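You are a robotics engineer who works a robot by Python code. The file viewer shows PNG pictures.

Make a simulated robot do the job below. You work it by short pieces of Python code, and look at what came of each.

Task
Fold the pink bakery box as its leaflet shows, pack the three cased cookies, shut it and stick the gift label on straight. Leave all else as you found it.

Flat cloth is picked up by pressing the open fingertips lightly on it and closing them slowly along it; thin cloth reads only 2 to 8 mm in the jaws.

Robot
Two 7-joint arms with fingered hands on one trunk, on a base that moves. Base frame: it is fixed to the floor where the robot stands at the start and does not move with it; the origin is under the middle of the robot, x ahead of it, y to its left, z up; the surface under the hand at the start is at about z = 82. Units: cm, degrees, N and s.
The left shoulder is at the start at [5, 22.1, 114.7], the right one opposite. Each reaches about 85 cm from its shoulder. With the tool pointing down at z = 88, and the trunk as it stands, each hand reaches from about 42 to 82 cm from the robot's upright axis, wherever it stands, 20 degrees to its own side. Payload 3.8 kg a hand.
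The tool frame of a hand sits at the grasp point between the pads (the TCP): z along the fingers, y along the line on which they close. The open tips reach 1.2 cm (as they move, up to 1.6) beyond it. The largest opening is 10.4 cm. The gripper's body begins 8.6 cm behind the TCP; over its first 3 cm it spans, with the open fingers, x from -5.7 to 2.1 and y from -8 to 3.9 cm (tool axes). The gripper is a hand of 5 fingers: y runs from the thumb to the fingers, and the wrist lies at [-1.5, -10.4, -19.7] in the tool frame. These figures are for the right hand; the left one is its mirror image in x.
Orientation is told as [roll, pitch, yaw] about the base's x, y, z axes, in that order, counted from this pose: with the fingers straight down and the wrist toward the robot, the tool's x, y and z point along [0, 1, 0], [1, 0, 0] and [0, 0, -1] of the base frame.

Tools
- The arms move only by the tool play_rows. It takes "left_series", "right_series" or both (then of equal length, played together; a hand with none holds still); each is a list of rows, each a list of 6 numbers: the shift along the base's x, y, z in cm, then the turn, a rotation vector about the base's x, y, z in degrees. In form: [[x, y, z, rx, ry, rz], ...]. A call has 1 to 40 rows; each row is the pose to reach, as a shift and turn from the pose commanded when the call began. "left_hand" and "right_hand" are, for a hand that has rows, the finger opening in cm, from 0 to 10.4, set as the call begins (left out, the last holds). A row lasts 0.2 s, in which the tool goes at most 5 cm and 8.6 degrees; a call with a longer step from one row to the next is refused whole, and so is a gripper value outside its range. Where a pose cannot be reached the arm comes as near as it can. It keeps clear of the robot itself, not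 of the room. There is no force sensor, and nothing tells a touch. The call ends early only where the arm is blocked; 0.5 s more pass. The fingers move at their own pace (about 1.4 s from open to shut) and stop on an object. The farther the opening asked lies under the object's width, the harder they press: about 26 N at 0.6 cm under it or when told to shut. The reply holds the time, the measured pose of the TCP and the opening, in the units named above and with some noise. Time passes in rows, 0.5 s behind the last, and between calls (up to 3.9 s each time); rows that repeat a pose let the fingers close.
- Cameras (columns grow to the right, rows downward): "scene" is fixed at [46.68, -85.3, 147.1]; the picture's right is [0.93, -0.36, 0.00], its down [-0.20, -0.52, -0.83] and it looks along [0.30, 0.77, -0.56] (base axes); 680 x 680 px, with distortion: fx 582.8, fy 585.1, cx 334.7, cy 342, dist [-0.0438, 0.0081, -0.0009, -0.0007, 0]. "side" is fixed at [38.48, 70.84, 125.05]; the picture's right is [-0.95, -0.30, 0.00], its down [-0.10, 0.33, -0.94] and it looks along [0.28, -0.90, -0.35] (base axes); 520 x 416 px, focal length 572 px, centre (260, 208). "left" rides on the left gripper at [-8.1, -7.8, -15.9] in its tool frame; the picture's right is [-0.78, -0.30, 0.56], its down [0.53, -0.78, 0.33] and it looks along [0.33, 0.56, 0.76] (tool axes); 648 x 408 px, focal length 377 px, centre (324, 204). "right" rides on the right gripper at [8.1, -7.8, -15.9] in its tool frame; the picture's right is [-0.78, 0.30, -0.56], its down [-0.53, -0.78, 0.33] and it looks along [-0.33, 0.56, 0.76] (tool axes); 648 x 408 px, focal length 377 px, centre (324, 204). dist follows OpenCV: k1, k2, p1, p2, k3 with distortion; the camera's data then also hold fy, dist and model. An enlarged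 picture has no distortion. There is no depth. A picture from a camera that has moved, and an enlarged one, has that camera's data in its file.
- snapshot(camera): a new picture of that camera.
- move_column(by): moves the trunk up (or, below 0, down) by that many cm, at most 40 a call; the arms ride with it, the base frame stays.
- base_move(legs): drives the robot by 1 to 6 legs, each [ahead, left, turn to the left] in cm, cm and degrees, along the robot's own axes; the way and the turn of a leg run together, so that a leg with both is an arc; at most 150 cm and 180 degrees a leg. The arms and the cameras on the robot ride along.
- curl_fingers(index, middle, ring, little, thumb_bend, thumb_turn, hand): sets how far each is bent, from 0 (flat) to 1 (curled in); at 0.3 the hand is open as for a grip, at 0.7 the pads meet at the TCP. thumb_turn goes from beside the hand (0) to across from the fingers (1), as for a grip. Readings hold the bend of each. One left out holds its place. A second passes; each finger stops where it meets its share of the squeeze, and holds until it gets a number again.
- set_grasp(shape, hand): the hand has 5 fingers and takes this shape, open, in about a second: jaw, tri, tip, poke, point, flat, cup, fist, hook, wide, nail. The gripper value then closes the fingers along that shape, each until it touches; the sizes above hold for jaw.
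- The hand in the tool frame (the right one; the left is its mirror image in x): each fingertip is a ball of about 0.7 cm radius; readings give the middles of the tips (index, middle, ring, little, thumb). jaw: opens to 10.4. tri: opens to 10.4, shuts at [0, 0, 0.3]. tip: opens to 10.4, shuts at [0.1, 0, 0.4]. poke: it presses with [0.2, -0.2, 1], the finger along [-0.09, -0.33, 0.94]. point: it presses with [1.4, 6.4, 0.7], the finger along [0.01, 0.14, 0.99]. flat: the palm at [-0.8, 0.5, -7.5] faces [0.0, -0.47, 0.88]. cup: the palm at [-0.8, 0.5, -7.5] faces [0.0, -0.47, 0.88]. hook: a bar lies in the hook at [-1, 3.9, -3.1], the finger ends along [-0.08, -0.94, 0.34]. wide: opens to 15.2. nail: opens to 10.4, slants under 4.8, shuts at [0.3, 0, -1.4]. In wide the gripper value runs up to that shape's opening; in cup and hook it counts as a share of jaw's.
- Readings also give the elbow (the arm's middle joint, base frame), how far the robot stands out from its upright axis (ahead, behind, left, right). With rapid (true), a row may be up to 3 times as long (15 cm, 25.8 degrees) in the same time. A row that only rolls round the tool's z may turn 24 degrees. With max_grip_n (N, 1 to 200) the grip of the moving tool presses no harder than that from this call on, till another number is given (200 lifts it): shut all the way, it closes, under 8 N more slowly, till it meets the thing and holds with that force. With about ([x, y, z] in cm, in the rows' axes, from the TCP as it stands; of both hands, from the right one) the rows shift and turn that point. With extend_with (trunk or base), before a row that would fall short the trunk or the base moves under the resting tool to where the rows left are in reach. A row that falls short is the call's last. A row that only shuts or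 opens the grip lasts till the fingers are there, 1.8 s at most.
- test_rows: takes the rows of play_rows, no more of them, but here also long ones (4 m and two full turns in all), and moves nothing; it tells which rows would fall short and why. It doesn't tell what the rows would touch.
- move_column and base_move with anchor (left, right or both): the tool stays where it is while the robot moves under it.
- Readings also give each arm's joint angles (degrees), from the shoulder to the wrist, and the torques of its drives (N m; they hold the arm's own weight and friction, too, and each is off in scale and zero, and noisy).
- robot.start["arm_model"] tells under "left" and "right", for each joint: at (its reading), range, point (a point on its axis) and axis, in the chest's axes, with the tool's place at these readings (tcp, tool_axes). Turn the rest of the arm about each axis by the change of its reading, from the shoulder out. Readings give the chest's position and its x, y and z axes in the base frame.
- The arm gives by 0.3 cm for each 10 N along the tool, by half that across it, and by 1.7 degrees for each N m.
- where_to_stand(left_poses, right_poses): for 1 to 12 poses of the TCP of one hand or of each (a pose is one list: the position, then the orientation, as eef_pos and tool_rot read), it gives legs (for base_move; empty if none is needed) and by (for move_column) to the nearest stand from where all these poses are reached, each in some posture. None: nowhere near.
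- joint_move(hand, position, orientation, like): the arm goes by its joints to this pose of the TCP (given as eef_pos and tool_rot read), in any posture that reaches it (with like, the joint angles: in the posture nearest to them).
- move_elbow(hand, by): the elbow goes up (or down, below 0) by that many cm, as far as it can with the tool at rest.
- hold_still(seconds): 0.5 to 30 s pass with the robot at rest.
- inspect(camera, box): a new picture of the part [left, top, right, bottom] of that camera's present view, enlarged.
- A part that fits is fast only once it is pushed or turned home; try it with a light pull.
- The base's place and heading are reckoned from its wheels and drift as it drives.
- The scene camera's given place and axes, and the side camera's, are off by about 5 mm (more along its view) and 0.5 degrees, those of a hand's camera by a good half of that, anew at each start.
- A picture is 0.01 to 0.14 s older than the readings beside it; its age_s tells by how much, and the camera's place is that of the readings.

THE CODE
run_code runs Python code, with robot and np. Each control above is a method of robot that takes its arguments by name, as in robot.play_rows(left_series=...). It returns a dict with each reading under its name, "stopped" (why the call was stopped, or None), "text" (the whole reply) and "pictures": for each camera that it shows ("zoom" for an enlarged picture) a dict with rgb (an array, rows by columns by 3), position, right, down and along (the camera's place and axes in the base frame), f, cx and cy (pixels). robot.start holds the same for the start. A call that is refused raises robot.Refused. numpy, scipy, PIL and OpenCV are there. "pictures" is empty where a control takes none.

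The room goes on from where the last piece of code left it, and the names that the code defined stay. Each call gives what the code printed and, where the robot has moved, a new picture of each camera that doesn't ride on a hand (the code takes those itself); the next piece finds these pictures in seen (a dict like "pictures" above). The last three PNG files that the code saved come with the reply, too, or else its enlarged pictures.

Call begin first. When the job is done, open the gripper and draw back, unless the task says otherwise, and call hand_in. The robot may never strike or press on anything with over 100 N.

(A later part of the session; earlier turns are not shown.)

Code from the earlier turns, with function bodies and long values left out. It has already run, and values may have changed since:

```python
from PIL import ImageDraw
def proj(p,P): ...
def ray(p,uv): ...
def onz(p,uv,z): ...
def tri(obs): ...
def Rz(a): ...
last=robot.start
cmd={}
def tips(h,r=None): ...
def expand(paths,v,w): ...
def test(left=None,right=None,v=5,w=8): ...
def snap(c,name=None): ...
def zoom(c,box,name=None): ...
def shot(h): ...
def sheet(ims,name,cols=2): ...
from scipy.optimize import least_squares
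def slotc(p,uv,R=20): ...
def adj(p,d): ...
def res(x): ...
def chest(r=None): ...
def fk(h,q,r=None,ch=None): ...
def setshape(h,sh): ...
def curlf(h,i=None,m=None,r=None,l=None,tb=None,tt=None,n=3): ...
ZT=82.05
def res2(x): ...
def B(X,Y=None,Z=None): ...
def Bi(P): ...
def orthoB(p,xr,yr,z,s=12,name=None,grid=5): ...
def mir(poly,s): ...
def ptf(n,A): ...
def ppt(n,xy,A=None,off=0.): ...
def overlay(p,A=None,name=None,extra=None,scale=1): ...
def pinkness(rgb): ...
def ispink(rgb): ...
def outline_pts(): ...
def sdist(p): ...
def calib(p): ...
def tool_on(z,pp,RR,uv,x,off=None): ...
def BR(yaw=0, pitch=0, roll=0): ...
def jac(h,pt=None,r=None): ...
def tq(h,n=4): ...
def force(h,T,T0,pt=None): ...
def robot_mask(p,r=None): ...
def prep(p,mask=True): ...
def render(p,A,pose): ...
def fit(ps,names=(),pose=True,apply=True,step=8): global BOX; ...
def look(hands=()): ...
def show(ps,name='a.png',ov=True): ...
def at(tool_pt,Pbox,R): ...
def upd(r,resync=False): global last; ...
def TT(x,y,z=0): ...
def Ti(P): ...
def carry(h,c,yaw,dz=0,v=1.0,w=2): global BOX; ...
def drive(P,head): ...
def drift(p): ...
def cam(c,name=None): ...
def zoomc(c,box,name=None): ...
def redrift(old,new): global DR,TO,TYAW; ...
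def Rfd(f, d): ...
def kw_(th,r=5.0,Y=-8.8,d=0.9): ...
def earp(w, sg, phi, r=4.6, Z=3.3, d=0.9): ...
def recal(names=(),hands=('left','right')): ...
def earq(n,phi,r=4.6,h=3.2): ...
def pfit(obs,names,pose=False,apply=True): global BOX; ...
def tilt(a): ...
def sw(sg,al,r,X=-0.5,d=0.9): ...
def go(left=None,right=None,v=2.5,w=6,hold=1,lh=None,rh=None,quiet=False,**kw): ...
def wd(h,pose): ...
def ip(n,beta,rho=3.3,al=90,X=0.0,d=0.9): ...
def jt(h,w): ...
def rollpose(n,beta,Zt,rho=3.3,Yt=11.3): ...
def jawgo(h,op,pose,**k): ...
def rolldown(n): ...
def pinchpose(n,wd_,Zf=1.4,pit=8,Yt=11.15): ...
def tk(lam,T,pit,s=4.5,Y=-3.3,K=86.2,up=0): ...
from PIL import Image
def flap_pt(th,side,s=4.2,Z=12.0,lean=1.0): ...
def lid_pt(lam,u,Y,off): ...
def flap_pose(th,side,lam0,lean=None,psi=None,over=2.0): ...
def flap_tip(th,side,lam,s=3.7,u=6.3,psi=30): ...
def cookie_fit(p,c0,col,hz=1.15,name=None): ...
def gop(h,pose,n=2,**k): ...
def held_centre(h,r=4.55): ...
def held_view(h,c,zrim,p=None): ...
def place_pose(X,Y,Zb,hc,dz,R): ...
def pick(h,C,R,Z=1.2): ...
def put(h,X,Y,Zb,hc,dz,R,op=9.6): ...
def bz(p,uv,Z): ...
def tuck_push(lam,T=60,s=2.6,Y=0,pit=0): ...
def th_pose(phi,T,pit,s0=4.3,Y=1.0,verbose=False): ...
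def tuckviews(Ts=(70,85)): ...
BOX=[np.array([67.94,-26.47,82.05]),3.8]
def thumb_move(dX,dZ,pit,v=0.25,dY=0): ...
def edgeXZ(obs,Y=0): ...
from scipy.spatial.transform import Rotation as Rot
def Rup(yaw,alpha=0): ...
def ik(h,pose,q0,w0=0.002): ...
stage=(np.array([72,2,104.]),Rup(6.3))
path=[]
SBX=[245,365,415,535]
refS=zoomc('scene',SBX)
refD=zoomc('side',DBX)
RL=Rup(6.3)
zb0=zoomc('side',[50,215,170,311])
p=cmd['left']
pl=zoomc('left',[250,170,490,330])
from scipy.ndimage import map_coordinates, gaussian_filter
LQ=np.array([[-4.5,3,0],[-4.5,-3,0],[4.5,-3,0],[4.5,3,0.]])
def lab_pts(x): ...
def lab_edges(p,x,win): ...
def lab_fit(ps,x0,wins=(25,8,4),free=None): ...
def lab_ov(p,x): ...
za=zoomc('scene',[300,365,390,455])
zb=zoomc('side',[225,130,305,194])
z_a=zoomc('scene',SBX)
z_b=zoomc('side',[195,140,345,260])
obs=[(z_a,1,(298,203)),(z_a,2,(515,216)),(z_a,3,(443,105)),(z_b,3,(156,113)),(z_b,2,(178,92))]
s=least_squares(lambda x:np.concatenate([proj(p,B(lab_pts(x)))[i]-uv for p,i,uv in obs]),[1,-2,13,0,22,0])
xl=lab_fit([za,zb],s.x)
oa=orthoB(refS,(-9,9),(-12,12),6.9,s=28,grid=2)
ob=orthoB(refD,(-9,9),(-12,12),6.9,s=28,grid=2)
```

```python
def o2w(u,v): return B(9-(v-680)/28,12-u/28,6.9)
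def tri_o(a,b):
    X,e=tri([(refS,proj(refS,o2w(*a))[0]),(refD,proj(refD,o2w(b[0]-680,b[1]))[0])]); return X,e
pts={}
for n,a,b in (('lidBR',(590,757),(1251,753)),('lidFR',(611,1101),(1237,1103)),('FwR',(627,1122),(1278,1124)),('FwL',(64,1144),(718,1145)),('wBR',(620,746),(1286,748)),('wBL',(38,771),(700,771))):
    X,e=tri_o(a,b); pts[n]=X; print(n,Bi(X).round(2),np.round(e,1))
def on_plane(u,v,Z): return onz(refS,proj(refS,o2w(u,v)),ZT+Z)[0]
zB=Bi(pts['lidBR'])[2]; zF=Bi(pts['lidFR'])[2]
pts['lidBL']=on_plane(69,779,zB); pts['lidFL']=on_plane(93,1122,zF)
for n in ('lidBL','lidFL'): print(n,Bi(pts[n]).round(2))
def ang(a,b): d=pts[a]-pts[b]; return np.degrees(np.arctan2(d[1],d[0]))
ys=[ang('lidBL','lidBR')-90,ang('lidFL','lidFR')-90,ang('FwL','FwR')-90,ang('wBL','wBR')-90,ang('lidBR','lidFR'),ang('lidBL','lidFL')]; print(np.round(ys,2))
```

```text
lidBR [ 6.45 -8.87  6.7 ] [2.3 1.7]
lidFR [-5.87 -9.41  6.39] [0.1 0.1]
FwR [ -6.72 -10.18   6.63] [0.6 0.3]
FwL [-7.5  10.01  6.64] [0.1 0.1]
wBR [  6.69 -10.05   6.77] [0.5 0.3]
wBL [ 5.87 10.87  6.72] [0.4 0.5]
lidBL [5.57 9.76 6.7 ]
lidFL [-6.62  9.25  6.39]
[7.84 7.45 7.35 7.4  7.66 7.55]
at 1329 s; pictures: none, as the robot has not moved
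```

```python
LW=B(lab_pts(xl))
c=np.mean([pts[n] for n in ('lidBR','lidFR','lidBL','lidFL')],0)
BOX=[np.array([c[0],c[1],ZT]),7.5]
def x_from(LW):
    P=Bi(LW); ex=(P[2]+P[3]-P[0]-P[1]); ex/=np.linalg.norm(ex); ey=(P[0]+P[3]-P[1]-P[2]); ey/=np.linalg.norm(ey)
    return np.r_[P.mean(0),Rot.from_matrix(np.c_[ex,ey,np.cross(ex,ey)]).as_euler('xyz',degrees=True)]
xl=x_from(LW); print(xl.round(2))
def lab_goal(tilt,h,Xf=4.28,Y=-2.03):
    t=np.radians(tilt); return np.array([Xf-4.5*np.cos(t),Y,6.68+h+4.5*np.sin(t),0,tilt,0])
def lab_move(xl,xg,v=0.6,w=1.5):
    R0=Rz(BOX[1])@Rot.from_euler('xyz',xl[3:],degrees=True).as_matrix(); R1=Rz(BOX[1])@Rot.from_euler('xyz',xg[3:],degrees=True).as_matrix()
    dR=R1@R0.T; p,R=cmd['left']
    go(left=(B(xg[:3])+dR@(p-B(xl[:3])),dR@R),v=v,w=w,hold=3,quiet=True)
def lab_look(x0,wins=(25,8,4)):
    za=zoomc('scene',[275,375,385,485]); zb=zoomc('side',[222,140,332,228])
    return lab_fit([za,zb],x0,wins),za,zb
xg=lab_goal(25,2.5); lab_move(xl,xg)
xl,za,zb=lab_look(xg)
sheet([lab_ov(za,xl),lab_ov(zb,xl).resize((850,680))],'a.png')
```

```text
[ 1.17 -2.03 13.36  5.47 24.12 -1.93]
label [ 0.16 -2.05 11.09  0.18 25.02  0.21] n [73, 67] med 0.49
at 1331 s; pictures: scene, side, a.png
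```

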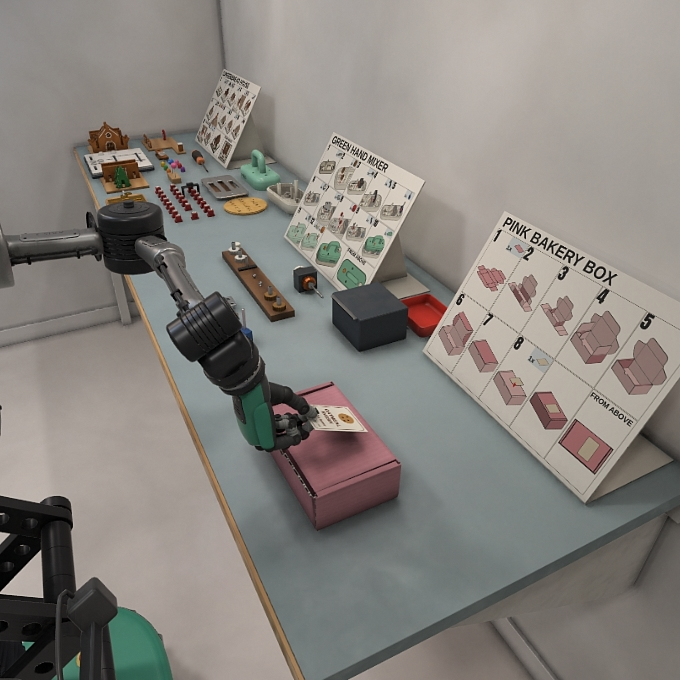

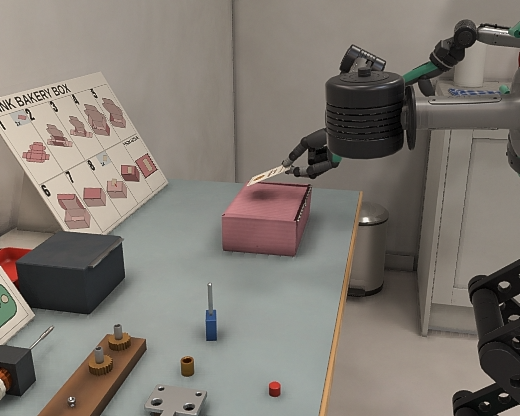

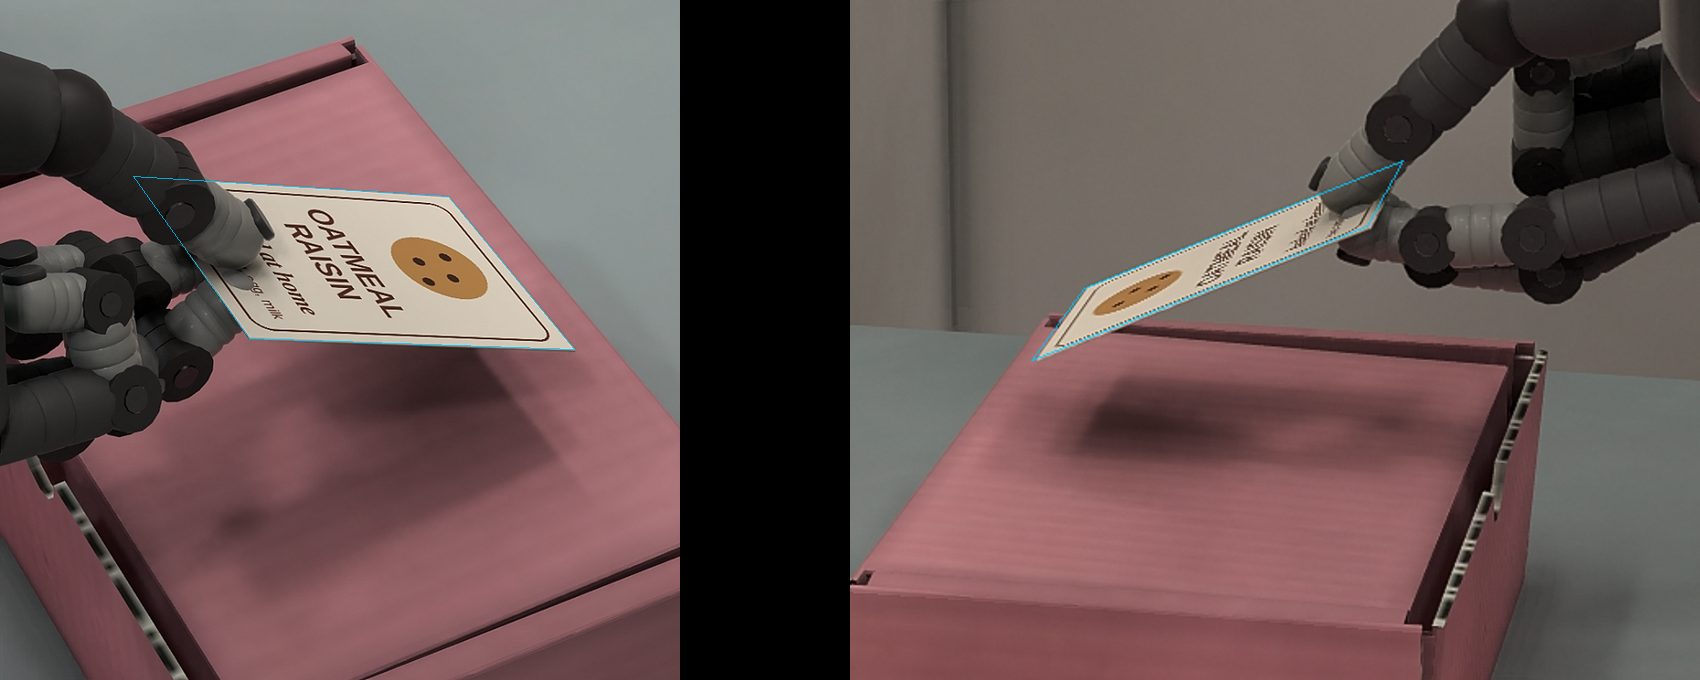

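```python
def onY(p,uv,Y):
    r=ray(p,np.array([uv],float))[0]@Rz(BOX[1]); c=Bi(p['position']); return c+r*(Y-c[1])/r[1]
K_=[onY(zb,(430,185.5),-3.0),onY(zb,(361,174),-3.0),onY(zb,(353,166),-1.2),onY(zb,(416,165),-1.2),onY(zb,(310,162),-1.2)]
print(np.round(K_,2))
far=lab_pts(xl)[[2,3]].mean(0); print(far)
for t in (25,22,20,18):
    Rr=Rot.from_euler('y',t-xl[4],degrees=True).as_matrix()
    print(t,[((k-far)@Rr.T+[4.28,-2,6.68])[[0,2]].round(2).tolist() for k in K_])
```

```text
[[-7.95 -3.   10.15]
 [-5.16 -3.   10.47]
 [-5.07 -1.2  11.35]
 [-7.56 -1.2  11.53]
 [-3.35 -1.2  11.41]]
[ 4.233 -2.034  9.188]
25 [[-7.91, 7.64], [-5.11, 7.96], [-5.02, 8.83], [-7.52, 9.02], [-3.3, 8.9]]
22 [[-7.94, 7.0], [-5.17, 7.47], [-5.12, 8.34], [-7.62, 8.4], [-3.41, 8.5]]
20 [[-7.94, 6.57], [-5.19, 7.14], [-5.17, 8.01], [-7.68, 7.98], [-3.47, 8.23]]
18 [[-7.93, 6.15], [-5.2, 6.81], [-5.22, 7.68], [-7.72, 7.56], [-3.52, 7.96]]
at 1331 s; pictures: none, as the robot has not moved
```

```python
xg=lab_goal(22,0.8); lab_move(xl,xg,v=0.5,w=1)
xl,za,zb=lab_look(xg)
xg=lab_goal(22,0.22); lab_move(xl,xg,v=0.25,w=1)
xl,za,zb=lab_look(xg); print(lab_pts(xl).round(2))
zc=zoomc('side',[235,175,295,223])
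sheet([lab_ov(za,xl),Image.fromarray(zb['rgb']).resize((850,680)),zc],'a.png')
```

```text
label [ 0.23 -2.05  9.22 -0.79 20.58 -0.89] n [76, 70] med 0.48
label [ 0.1  -2.03  8.64  0.36 22.18 -0.07] n [75, 69] med 0.48
[[-4.06  0.98 10.36]
 [-4.08 -5.02 10.32]
 [ 4.25 -5.03  6.92]
 [ 4.28  0.97  6.96]]
at 1334 s; pictures: scene, side, a.png
```

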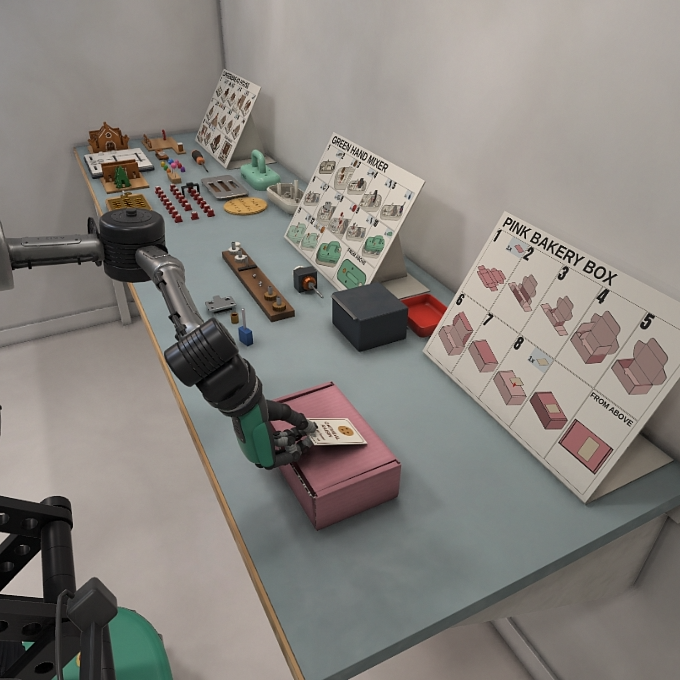

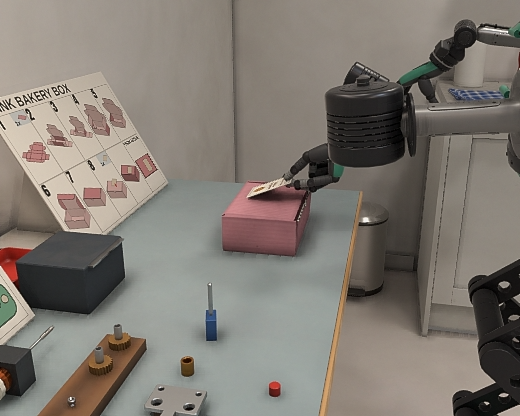

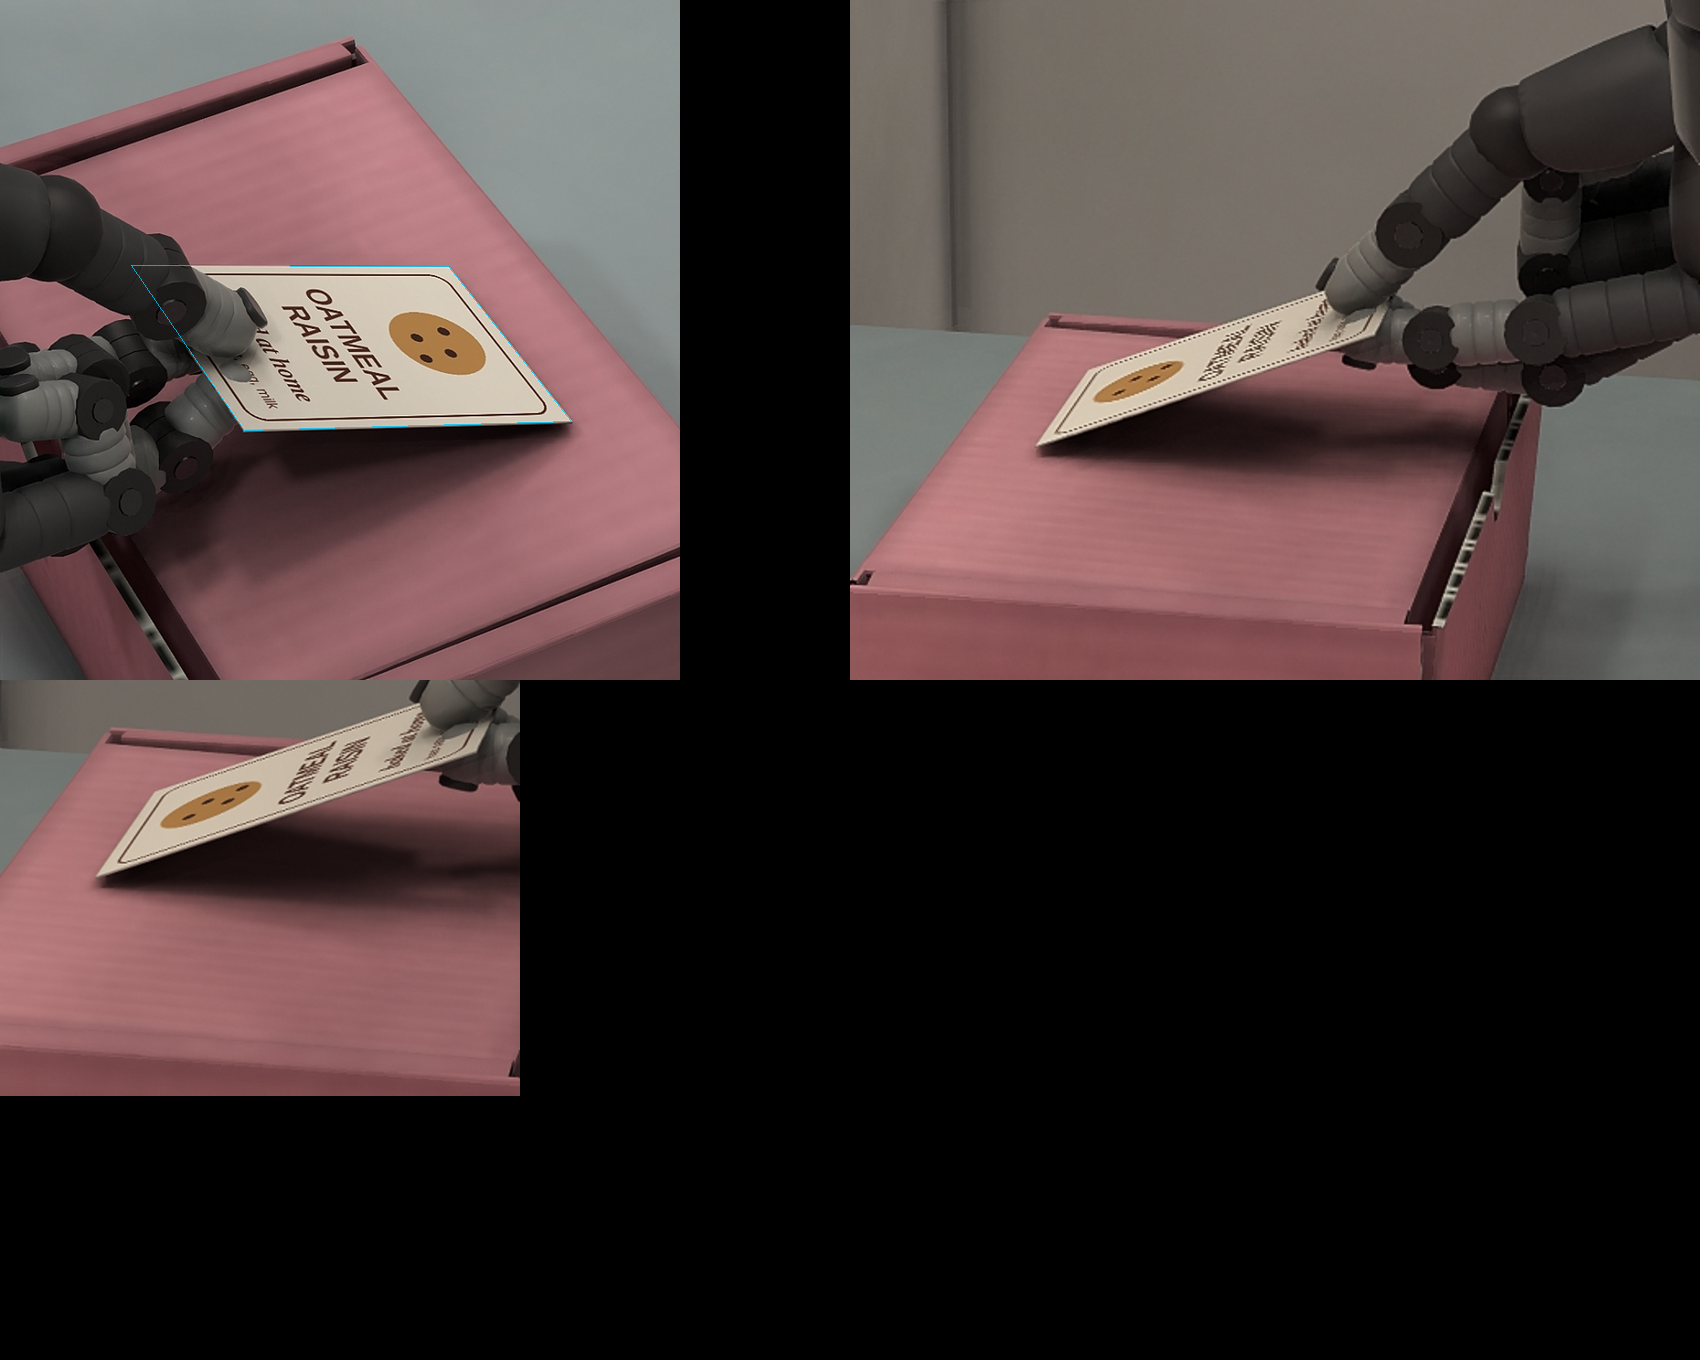

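```python
xg=lab_goal(22,0.02); lab_move(xl,xg,v=0.15,w=0.5)
xl,za,zb=lab_look(xg); print(lab_pts(xl).round(2)); print(last['left_bend'])
tb=last['left_bend'][4]
curlf('left',tb=max(0.0,tb-0.22),n=1)
xl2,za,zb=lab_look(xl); print(lab_pts(xl2).round(2))
sheet([lab_ov(za,xl2),Image.fromarray(zb['rgb']).resize((850,680))],'a.png')
```

```text
label [ 0.12 -1.98  8.42  2.76 20.66  1.18] n [75, 68] med 0.41
[[-4.1   0.93 10.14]
 [-4.07 -5.06  9.87]
 [ 4.35 -4.89  6.69]
 [ 4.32  1.1   6.97]]
[0.71, 0.7, 1.0, 1.0, 0.7, 1.0]
left [0.7, 0.7, 1.0, 1.0, 0.68, 1.0] [[-0.88, 0.41, 0.42], [0.84, 0.55, 0.32], [2.53, -0.41, -6.51], [3.53, -0.63, -7.09], [0.25, -2.54, 0.34]]
label [ 0.22 -1.84  8.49  0.14 22.55  2.52] n [63, 71] med 0.45
[[-4.06  0.98 10.22]
 [-3.81 -5.02 10.21]
 [ 4.5  -4.65  6.76]
 [ 4.24  1.34  6.77]]
at 1336 s; pictures: scene, side, a.png
```

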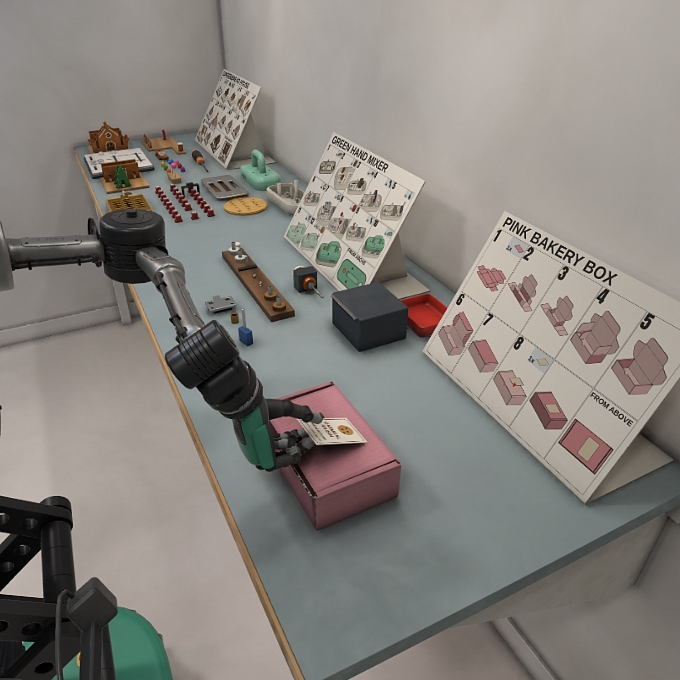

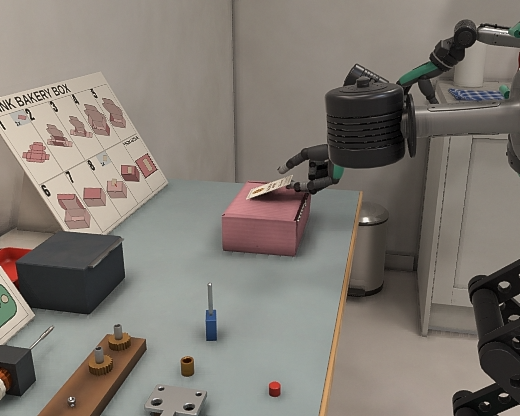

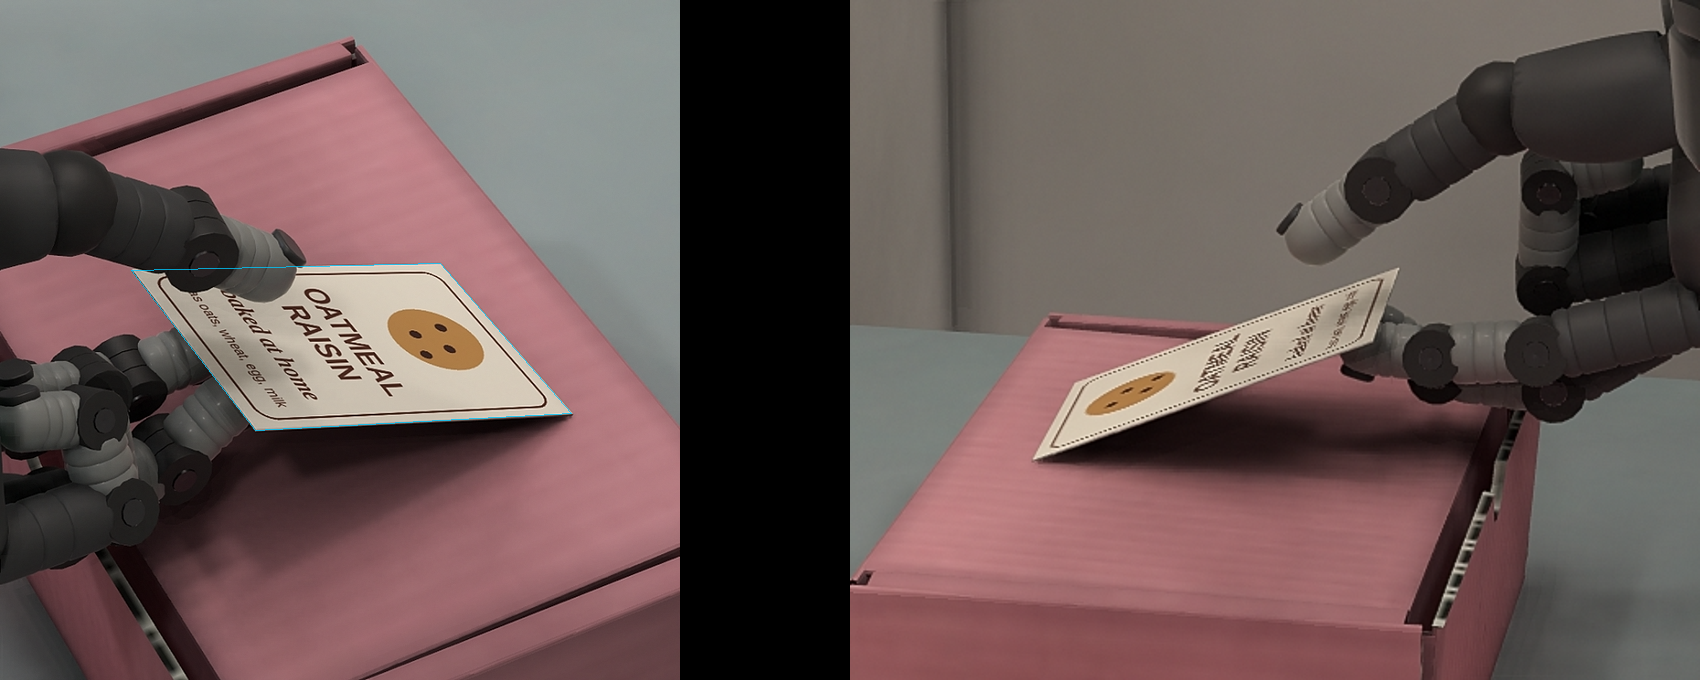

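```python
xl=xl2
def shiftL(dX,dY,dZ,v=0.1,hold=2):
    p,R=cmd['left']; go(left=(p+Rz(BOX[1])@np.array([dX,dY,dZ]),R),v=v,hold=hold,quiet=True)
t0=Bi(np.array(tips('left')))[[0,1]]
shiftL(0,0.33,0)
xl,za,zb=lab_look(xl); print(lab_pts(xl).round(2)); print((Bi(np.array(tips('left')))[[0,1]]-t0).round(2),last['left_bend'],last['left_fingertips'])
sheet([lab_ov(za,xl),Image.fromarray(zb['rgb']).resize((850,680))],'a.png')
```

```text
label [ 0.2  -1.73  8.5   0.3  22.59  0.99] n [85, 75] med 0.44
[[-4.    1.2  10.24]
 [-3.91 -4.8  10.21]
 [ 4.4  -4.66  6.76]
 [ 4.31  1.34  6.78]]
[[-0.05  0.28  0.12]
 [-0.05  0.28  0.12]] [0.7, 0.7, 1.0, 1.0, 0.5, 1.0] [[-0.88, 0.41, 0.42], [0.84, 0.55, 0.32], [2.53, -0.41, -6.51], [3.53, -0.63, -7.09], [0.46, -3.71, 0.37]]
at 1337 s; pictures: scene, side, a.png
```

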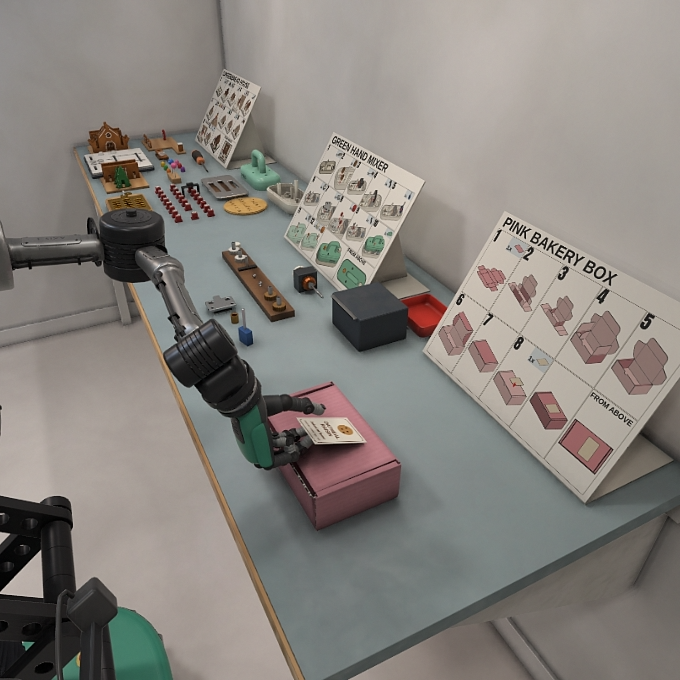

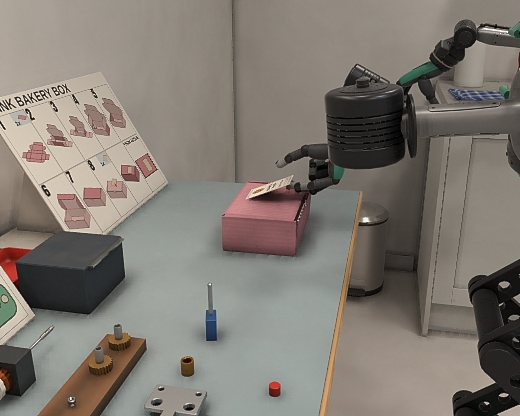

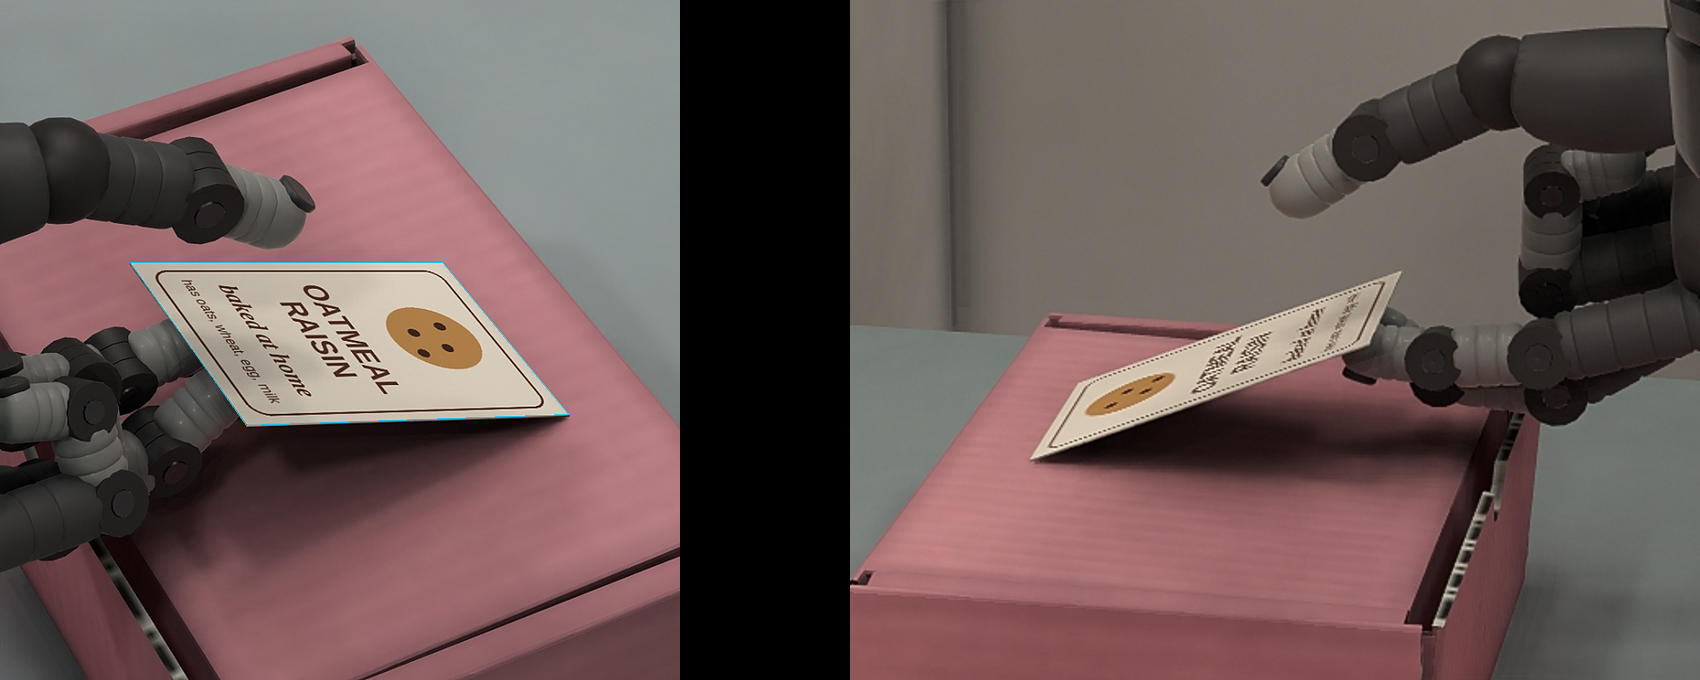

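```python
shiftL(0,0.15,0)
xl,za,zb=lab_look(xl)
shiftL(-0.4,0,0)
xl,za,zb=lab_look(xl); print(lab_pts(xl).round(2)); print((Bi(np.array(tips('left')))[[0,1]]-t0).round(2))
sheet([lab_ov(za,xl),Image.fromarray(zb['rgb']).resize((850,680))],'a.png')
```

```text
label [ 0.24 -1.65  8.48  0.36 22.36  0.11] n [86, 79] med 0.47
label [ 0.18 -1.69  8.44  0.41 21.76  0.62] n [88, 82] med 0.46
[[-4.03  1.27 10.12]
 [-3.98 -4.73 10.09]
 [ 4.38 -4.64  6.75]
 [ 4.33  1.36  6.79]]
[[-0.43  0.39  0.09]
 [-0.43  0.39  0.09]]
at 1340 s; pictures: scene, side, a.png
```

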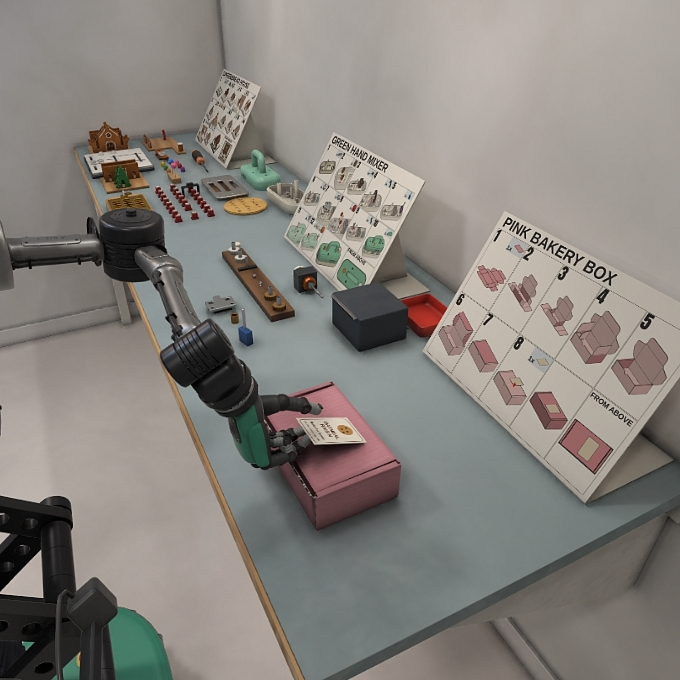

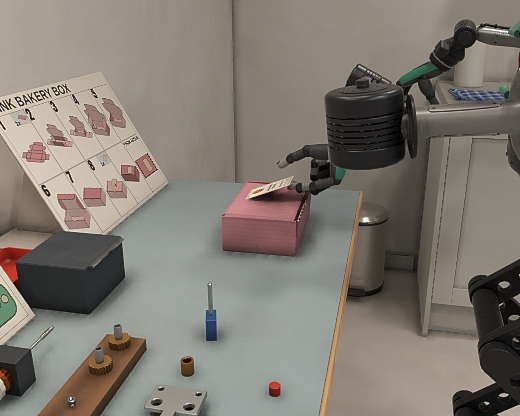

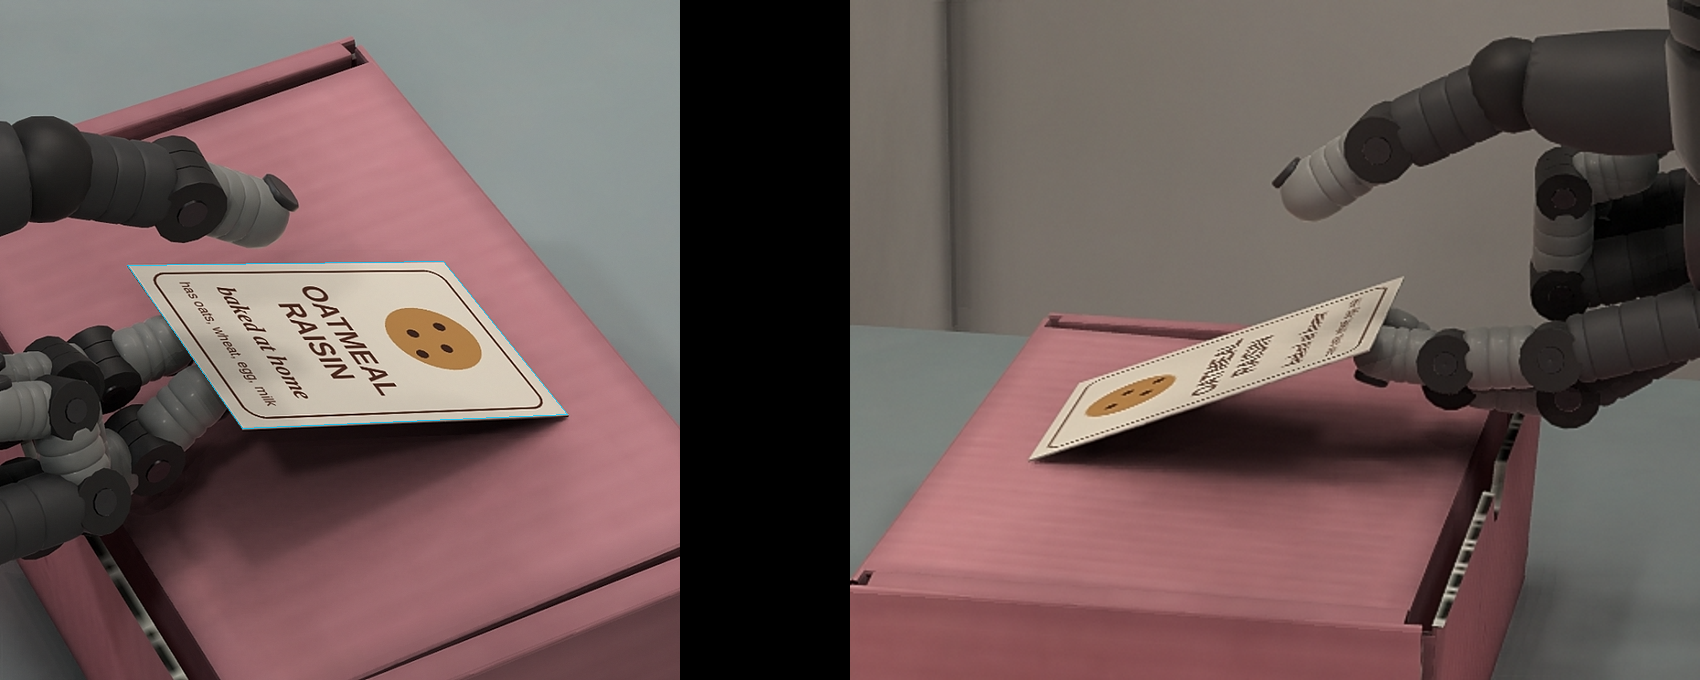

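```python
for k in range(6):
    dY=float(np.clip(np.radians(xl[5])*8.0,-0.15,0.15))
    shiftL(-0.35,dY,-0.08)
    try:
        xn,za,zb=lab_look(xl)
    except Exception as e:
        print('fit failed',e); break
    if np.linalg.norm(xn[:3]-xl[:3])>0.8 or xn[4]<8 or abs(xn[5])>3: xl=xn; break
    xl=xn
    g=za['rgb'][int(proj(za,B(lab_pts(xl)[:2].mean(0)+[0.25,2.2,-0.08]))[0][1]),int(proj(za,B(lab_pts(xl)[:2].mean(0)+[0.25,2.2,-0.08]))[0][0])]
    if g[1]<150: print('label has dropped'); break
print(k,lab_pts(xl).round(2))
sheet([lab_ov(za,xl),Image.fromarray(zb['rgb']).resize((850,680))],'a.png')
```

```text
label [ 0.12 -1.64  8.29  0.35 20.04  0.24] n [88, 83] med 0.51
label [ 0.86 -1.8   7.19  2.08 12.7   3.93] n [41, 26] med 0.29
1 [[-3.7   0.89  8.29]
 [-3.34 -5.09  8.08]
 [ 5.42 -4.49  6.1 ]
 [ 5.06  1.5   6.31]]
at 1342 s; pictures: scene, side, a.png
```

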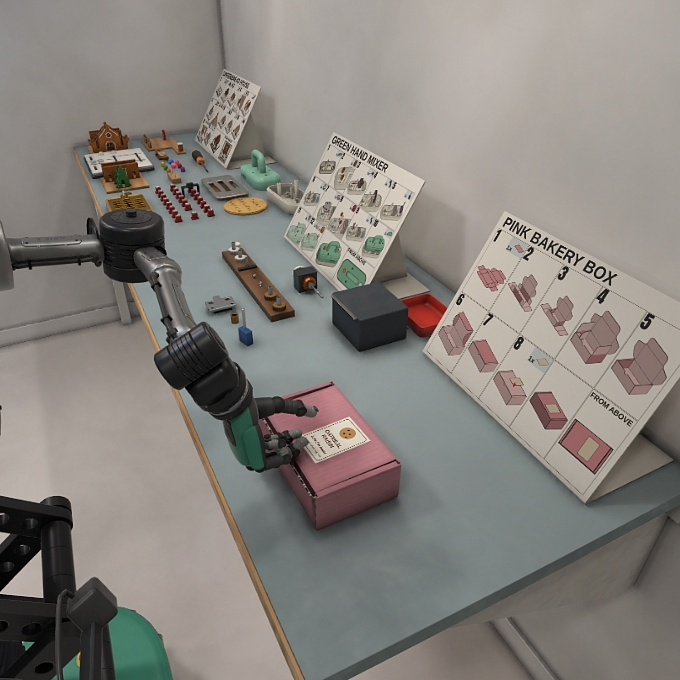

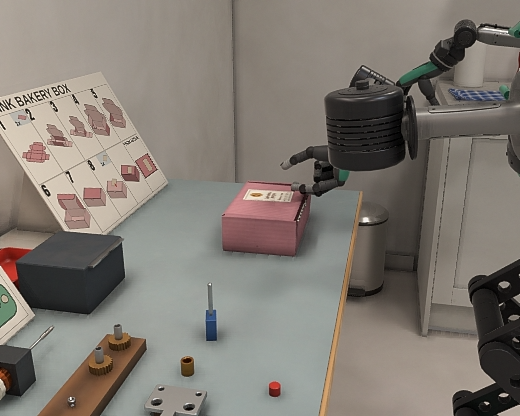

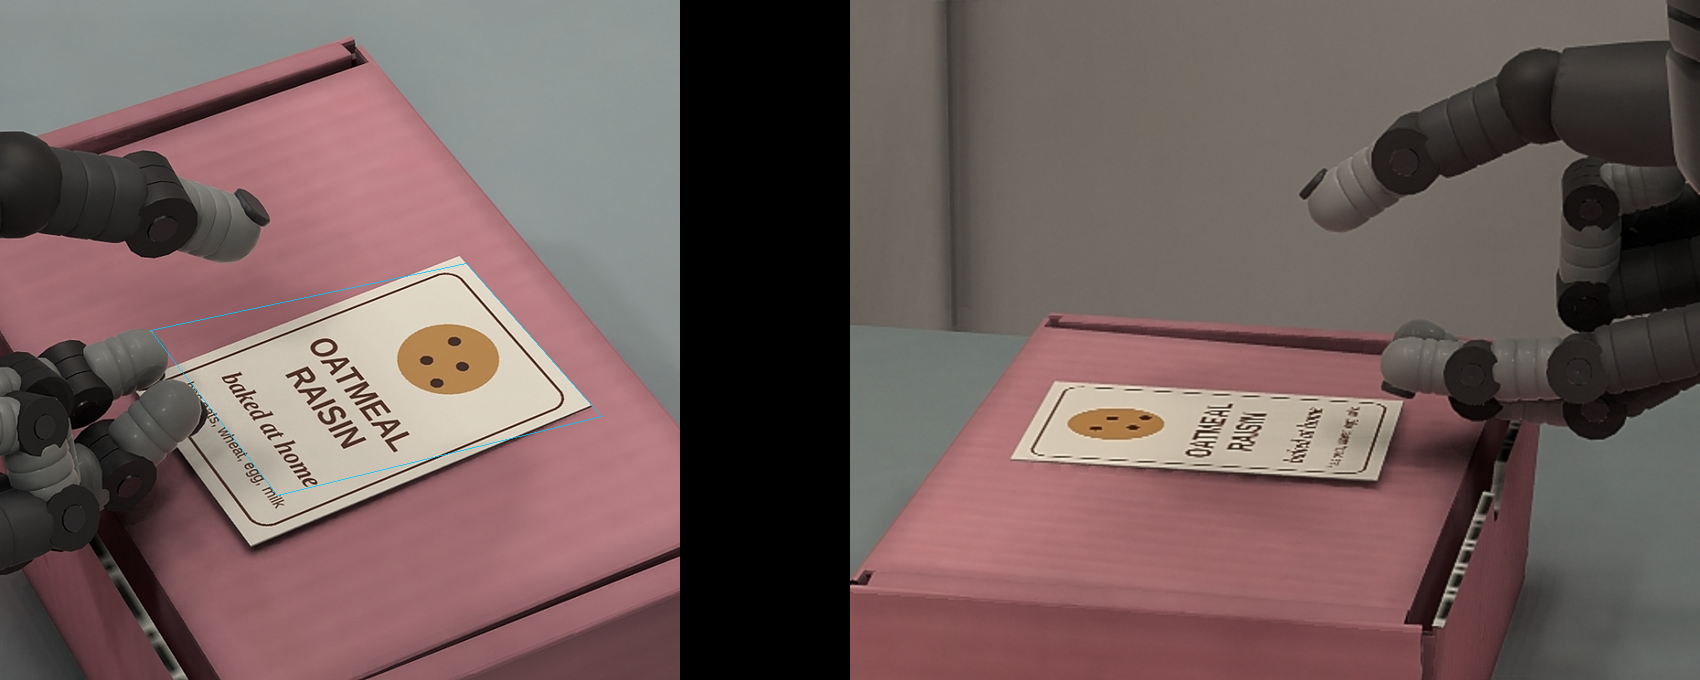

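```python
shiftL(-1.5,0,3,v=0.5,hold=0)
shiftL(-1,6,7,v=1.5,hold=1)
xl,za,zb=lab_look(np.array([0.35,-1.7,6.7,0,0,0]),wins=(20,8,4)); print(lab_pts(xl).round(2))
zs=zoomc('scene',SBX); zc=zoomc('side',[235,175,305,231]); 
sheet([lab_ov(za,xl),orthoB(zs,(-9,9),(-12,12),6.65,s=28,grid=2),zc,zoomc('scene',[305,435,355,485])],'a.png')
```

```text
label [ 0.39 -1.8   6.66  0.09 -1.59  2.31] n [100, 100] med 0.26
[[-4.23  1.01  6.54]
 [-3.98 -4.98  6.53]
 [ 5.   -4.62  6.78]
 [ 4.76  1.38  6.79]]
at 1346 s; pictures: scene, side, a.png
```

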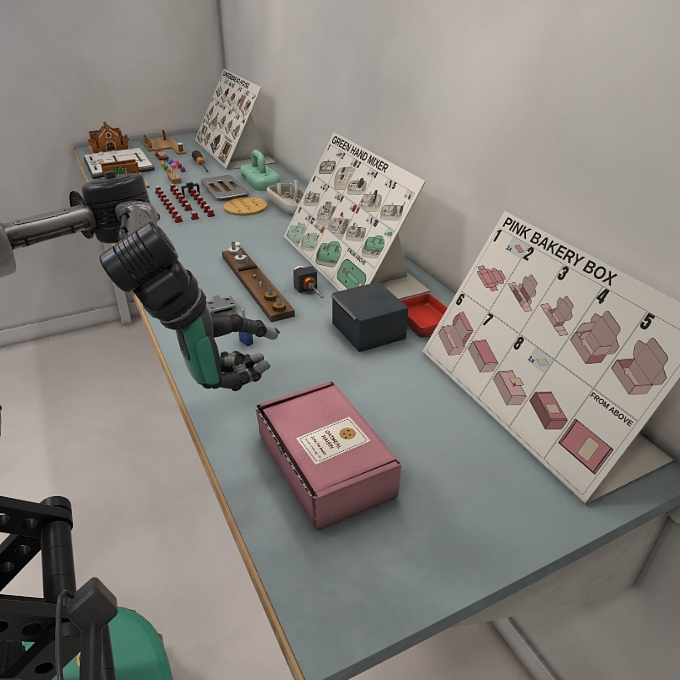

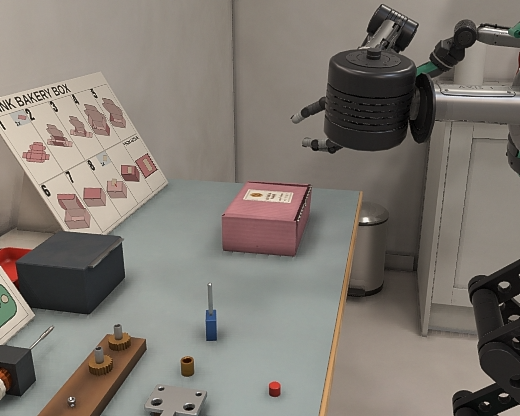

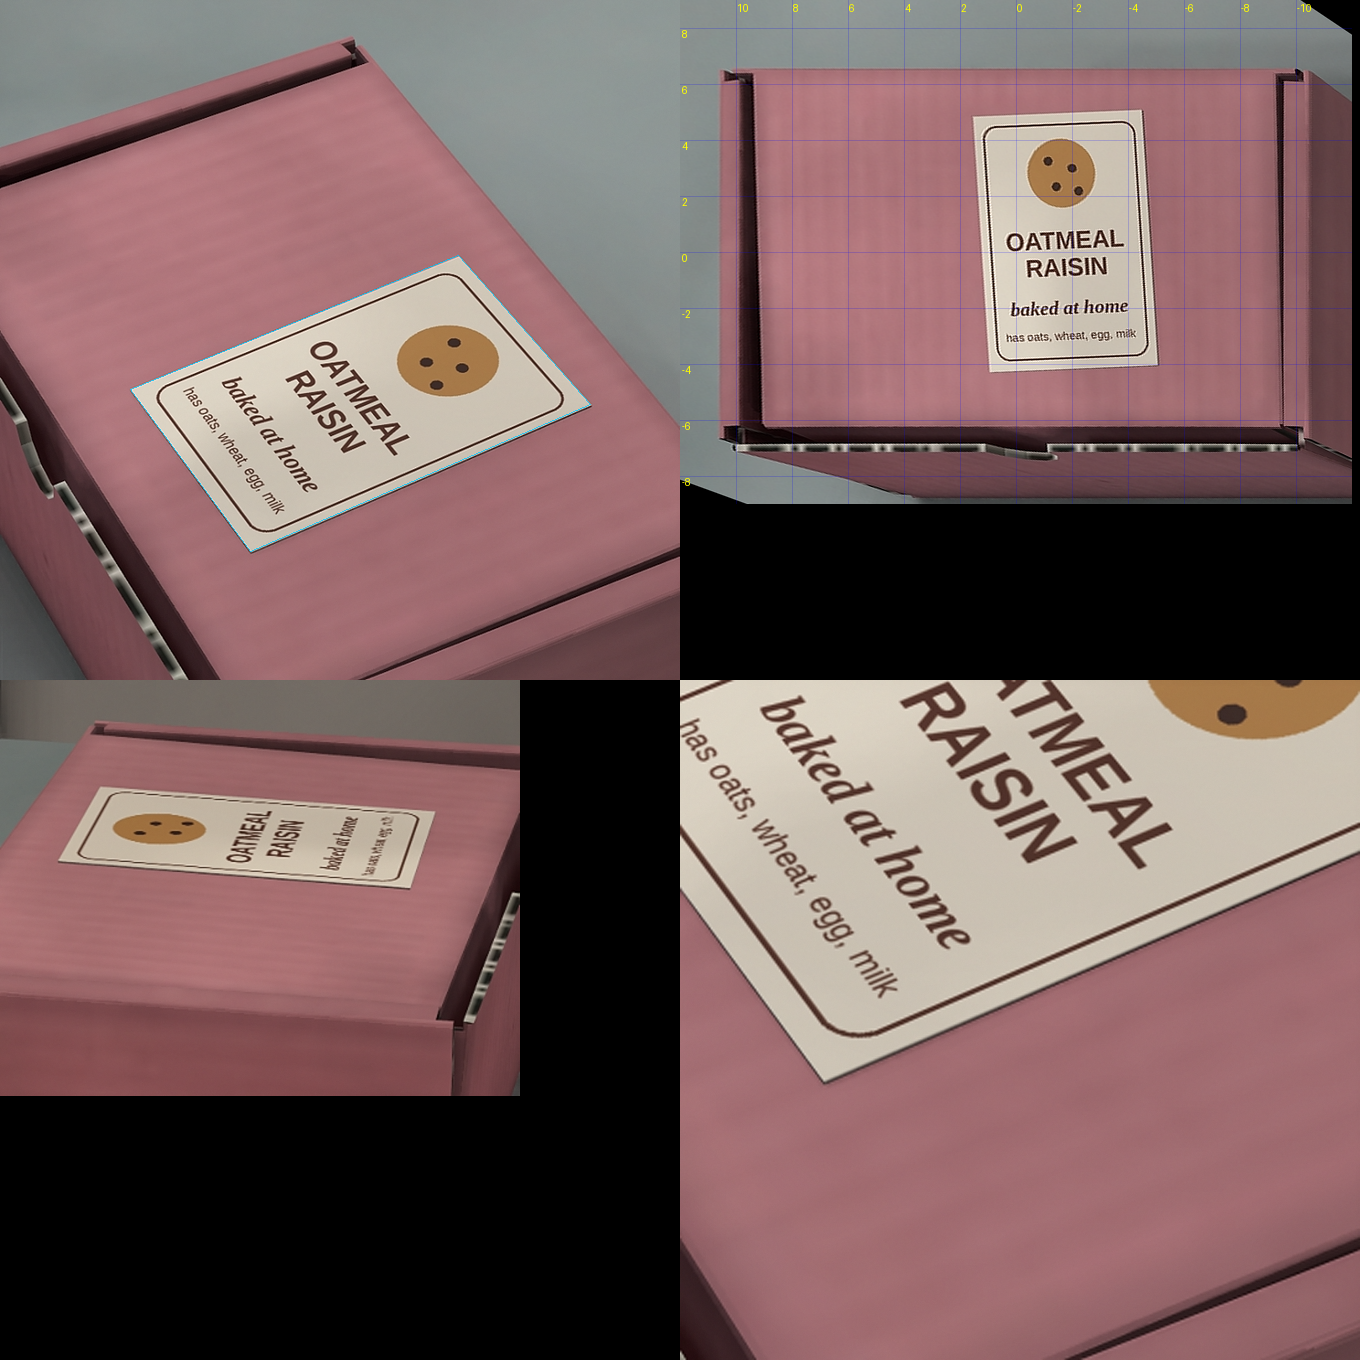

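```python
go(left=[(np.array([66,-10,105.]),Rup(6.3,10)),stage]+path[::-1][1:]+[(np.array([64,-6,105.]),BR(-40,0))],v=2.5,w=5,max_grip_n=200)
curlf('left',0.3,1,1,1,0.0,1.0,n=4)
LI=np.array(last['left_fingertips'][0]); Rn=BR(-35,0)
go(left=[at(LI,[4,4,16],Rn),at(LI,[5.75,-3.65,11],Rn)],v=2,w=5,quiet=True)
gop('left',at(LI,[5.75,-3.65,8.3],Rn),v=0.6,n=1)
def tipviews():
    za=zoomc('scene',[335,405,395,465]); zb=zoomc('side',[220,165,280,213]); P=np.array(tips('left'))[0]; ims=[]
    for p in (za,zb):
        I=Image.fromarray(p['rgb']); d=ImageDraw.Draw(I)
        u,v=proj(p,P)[0]; r=0.7*p['f']/((P-p['position'])@np.array(p['along'])); d.ellipse([u-r,v-r,u+r,v+r],outline=(255,255,0)); ims.append(I); print(round(u),round(v),round(r))
    sheet(ims,'a.png'); return za,zb,P
ta,tb_,Pt=tipviews(); print(Bi(np.array(tips('left'))).round(2))
```

```text
left pos [ 63.99  -5.91 104.85] rpy [ -0.1   0.1 -32.3] err [-0.01  0.09 -0.15] [-0.   0.1  0.2] w 2.6 q [ 90.  57. -59. 112.  82. -78.  18.]
left [0.31, 1.0, 1.0, 1.0, 0.0, 0.95] [[-0.59, 5.75, 0.3], [0.99, -0.83, -5.66], [2.52, -0.88, -6.26], [3.55, -0.88, -6.75], [-0.2, -7.87, -0.77]]
left at [ 69.25 -26.04  90.58] want [ 69.33 -25.98  90.65]
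415 259 55
208 160 31
[[ 5.65 -3.72  8.25]
 [ 1.18  1.4  14.18]
 [ 2.02  2.68 14.78]
 [ 2.62  3.52 15.26]
 [-5.25  4.46  9.27]]
at 1366 s; pictures: scene, side, a.png
```

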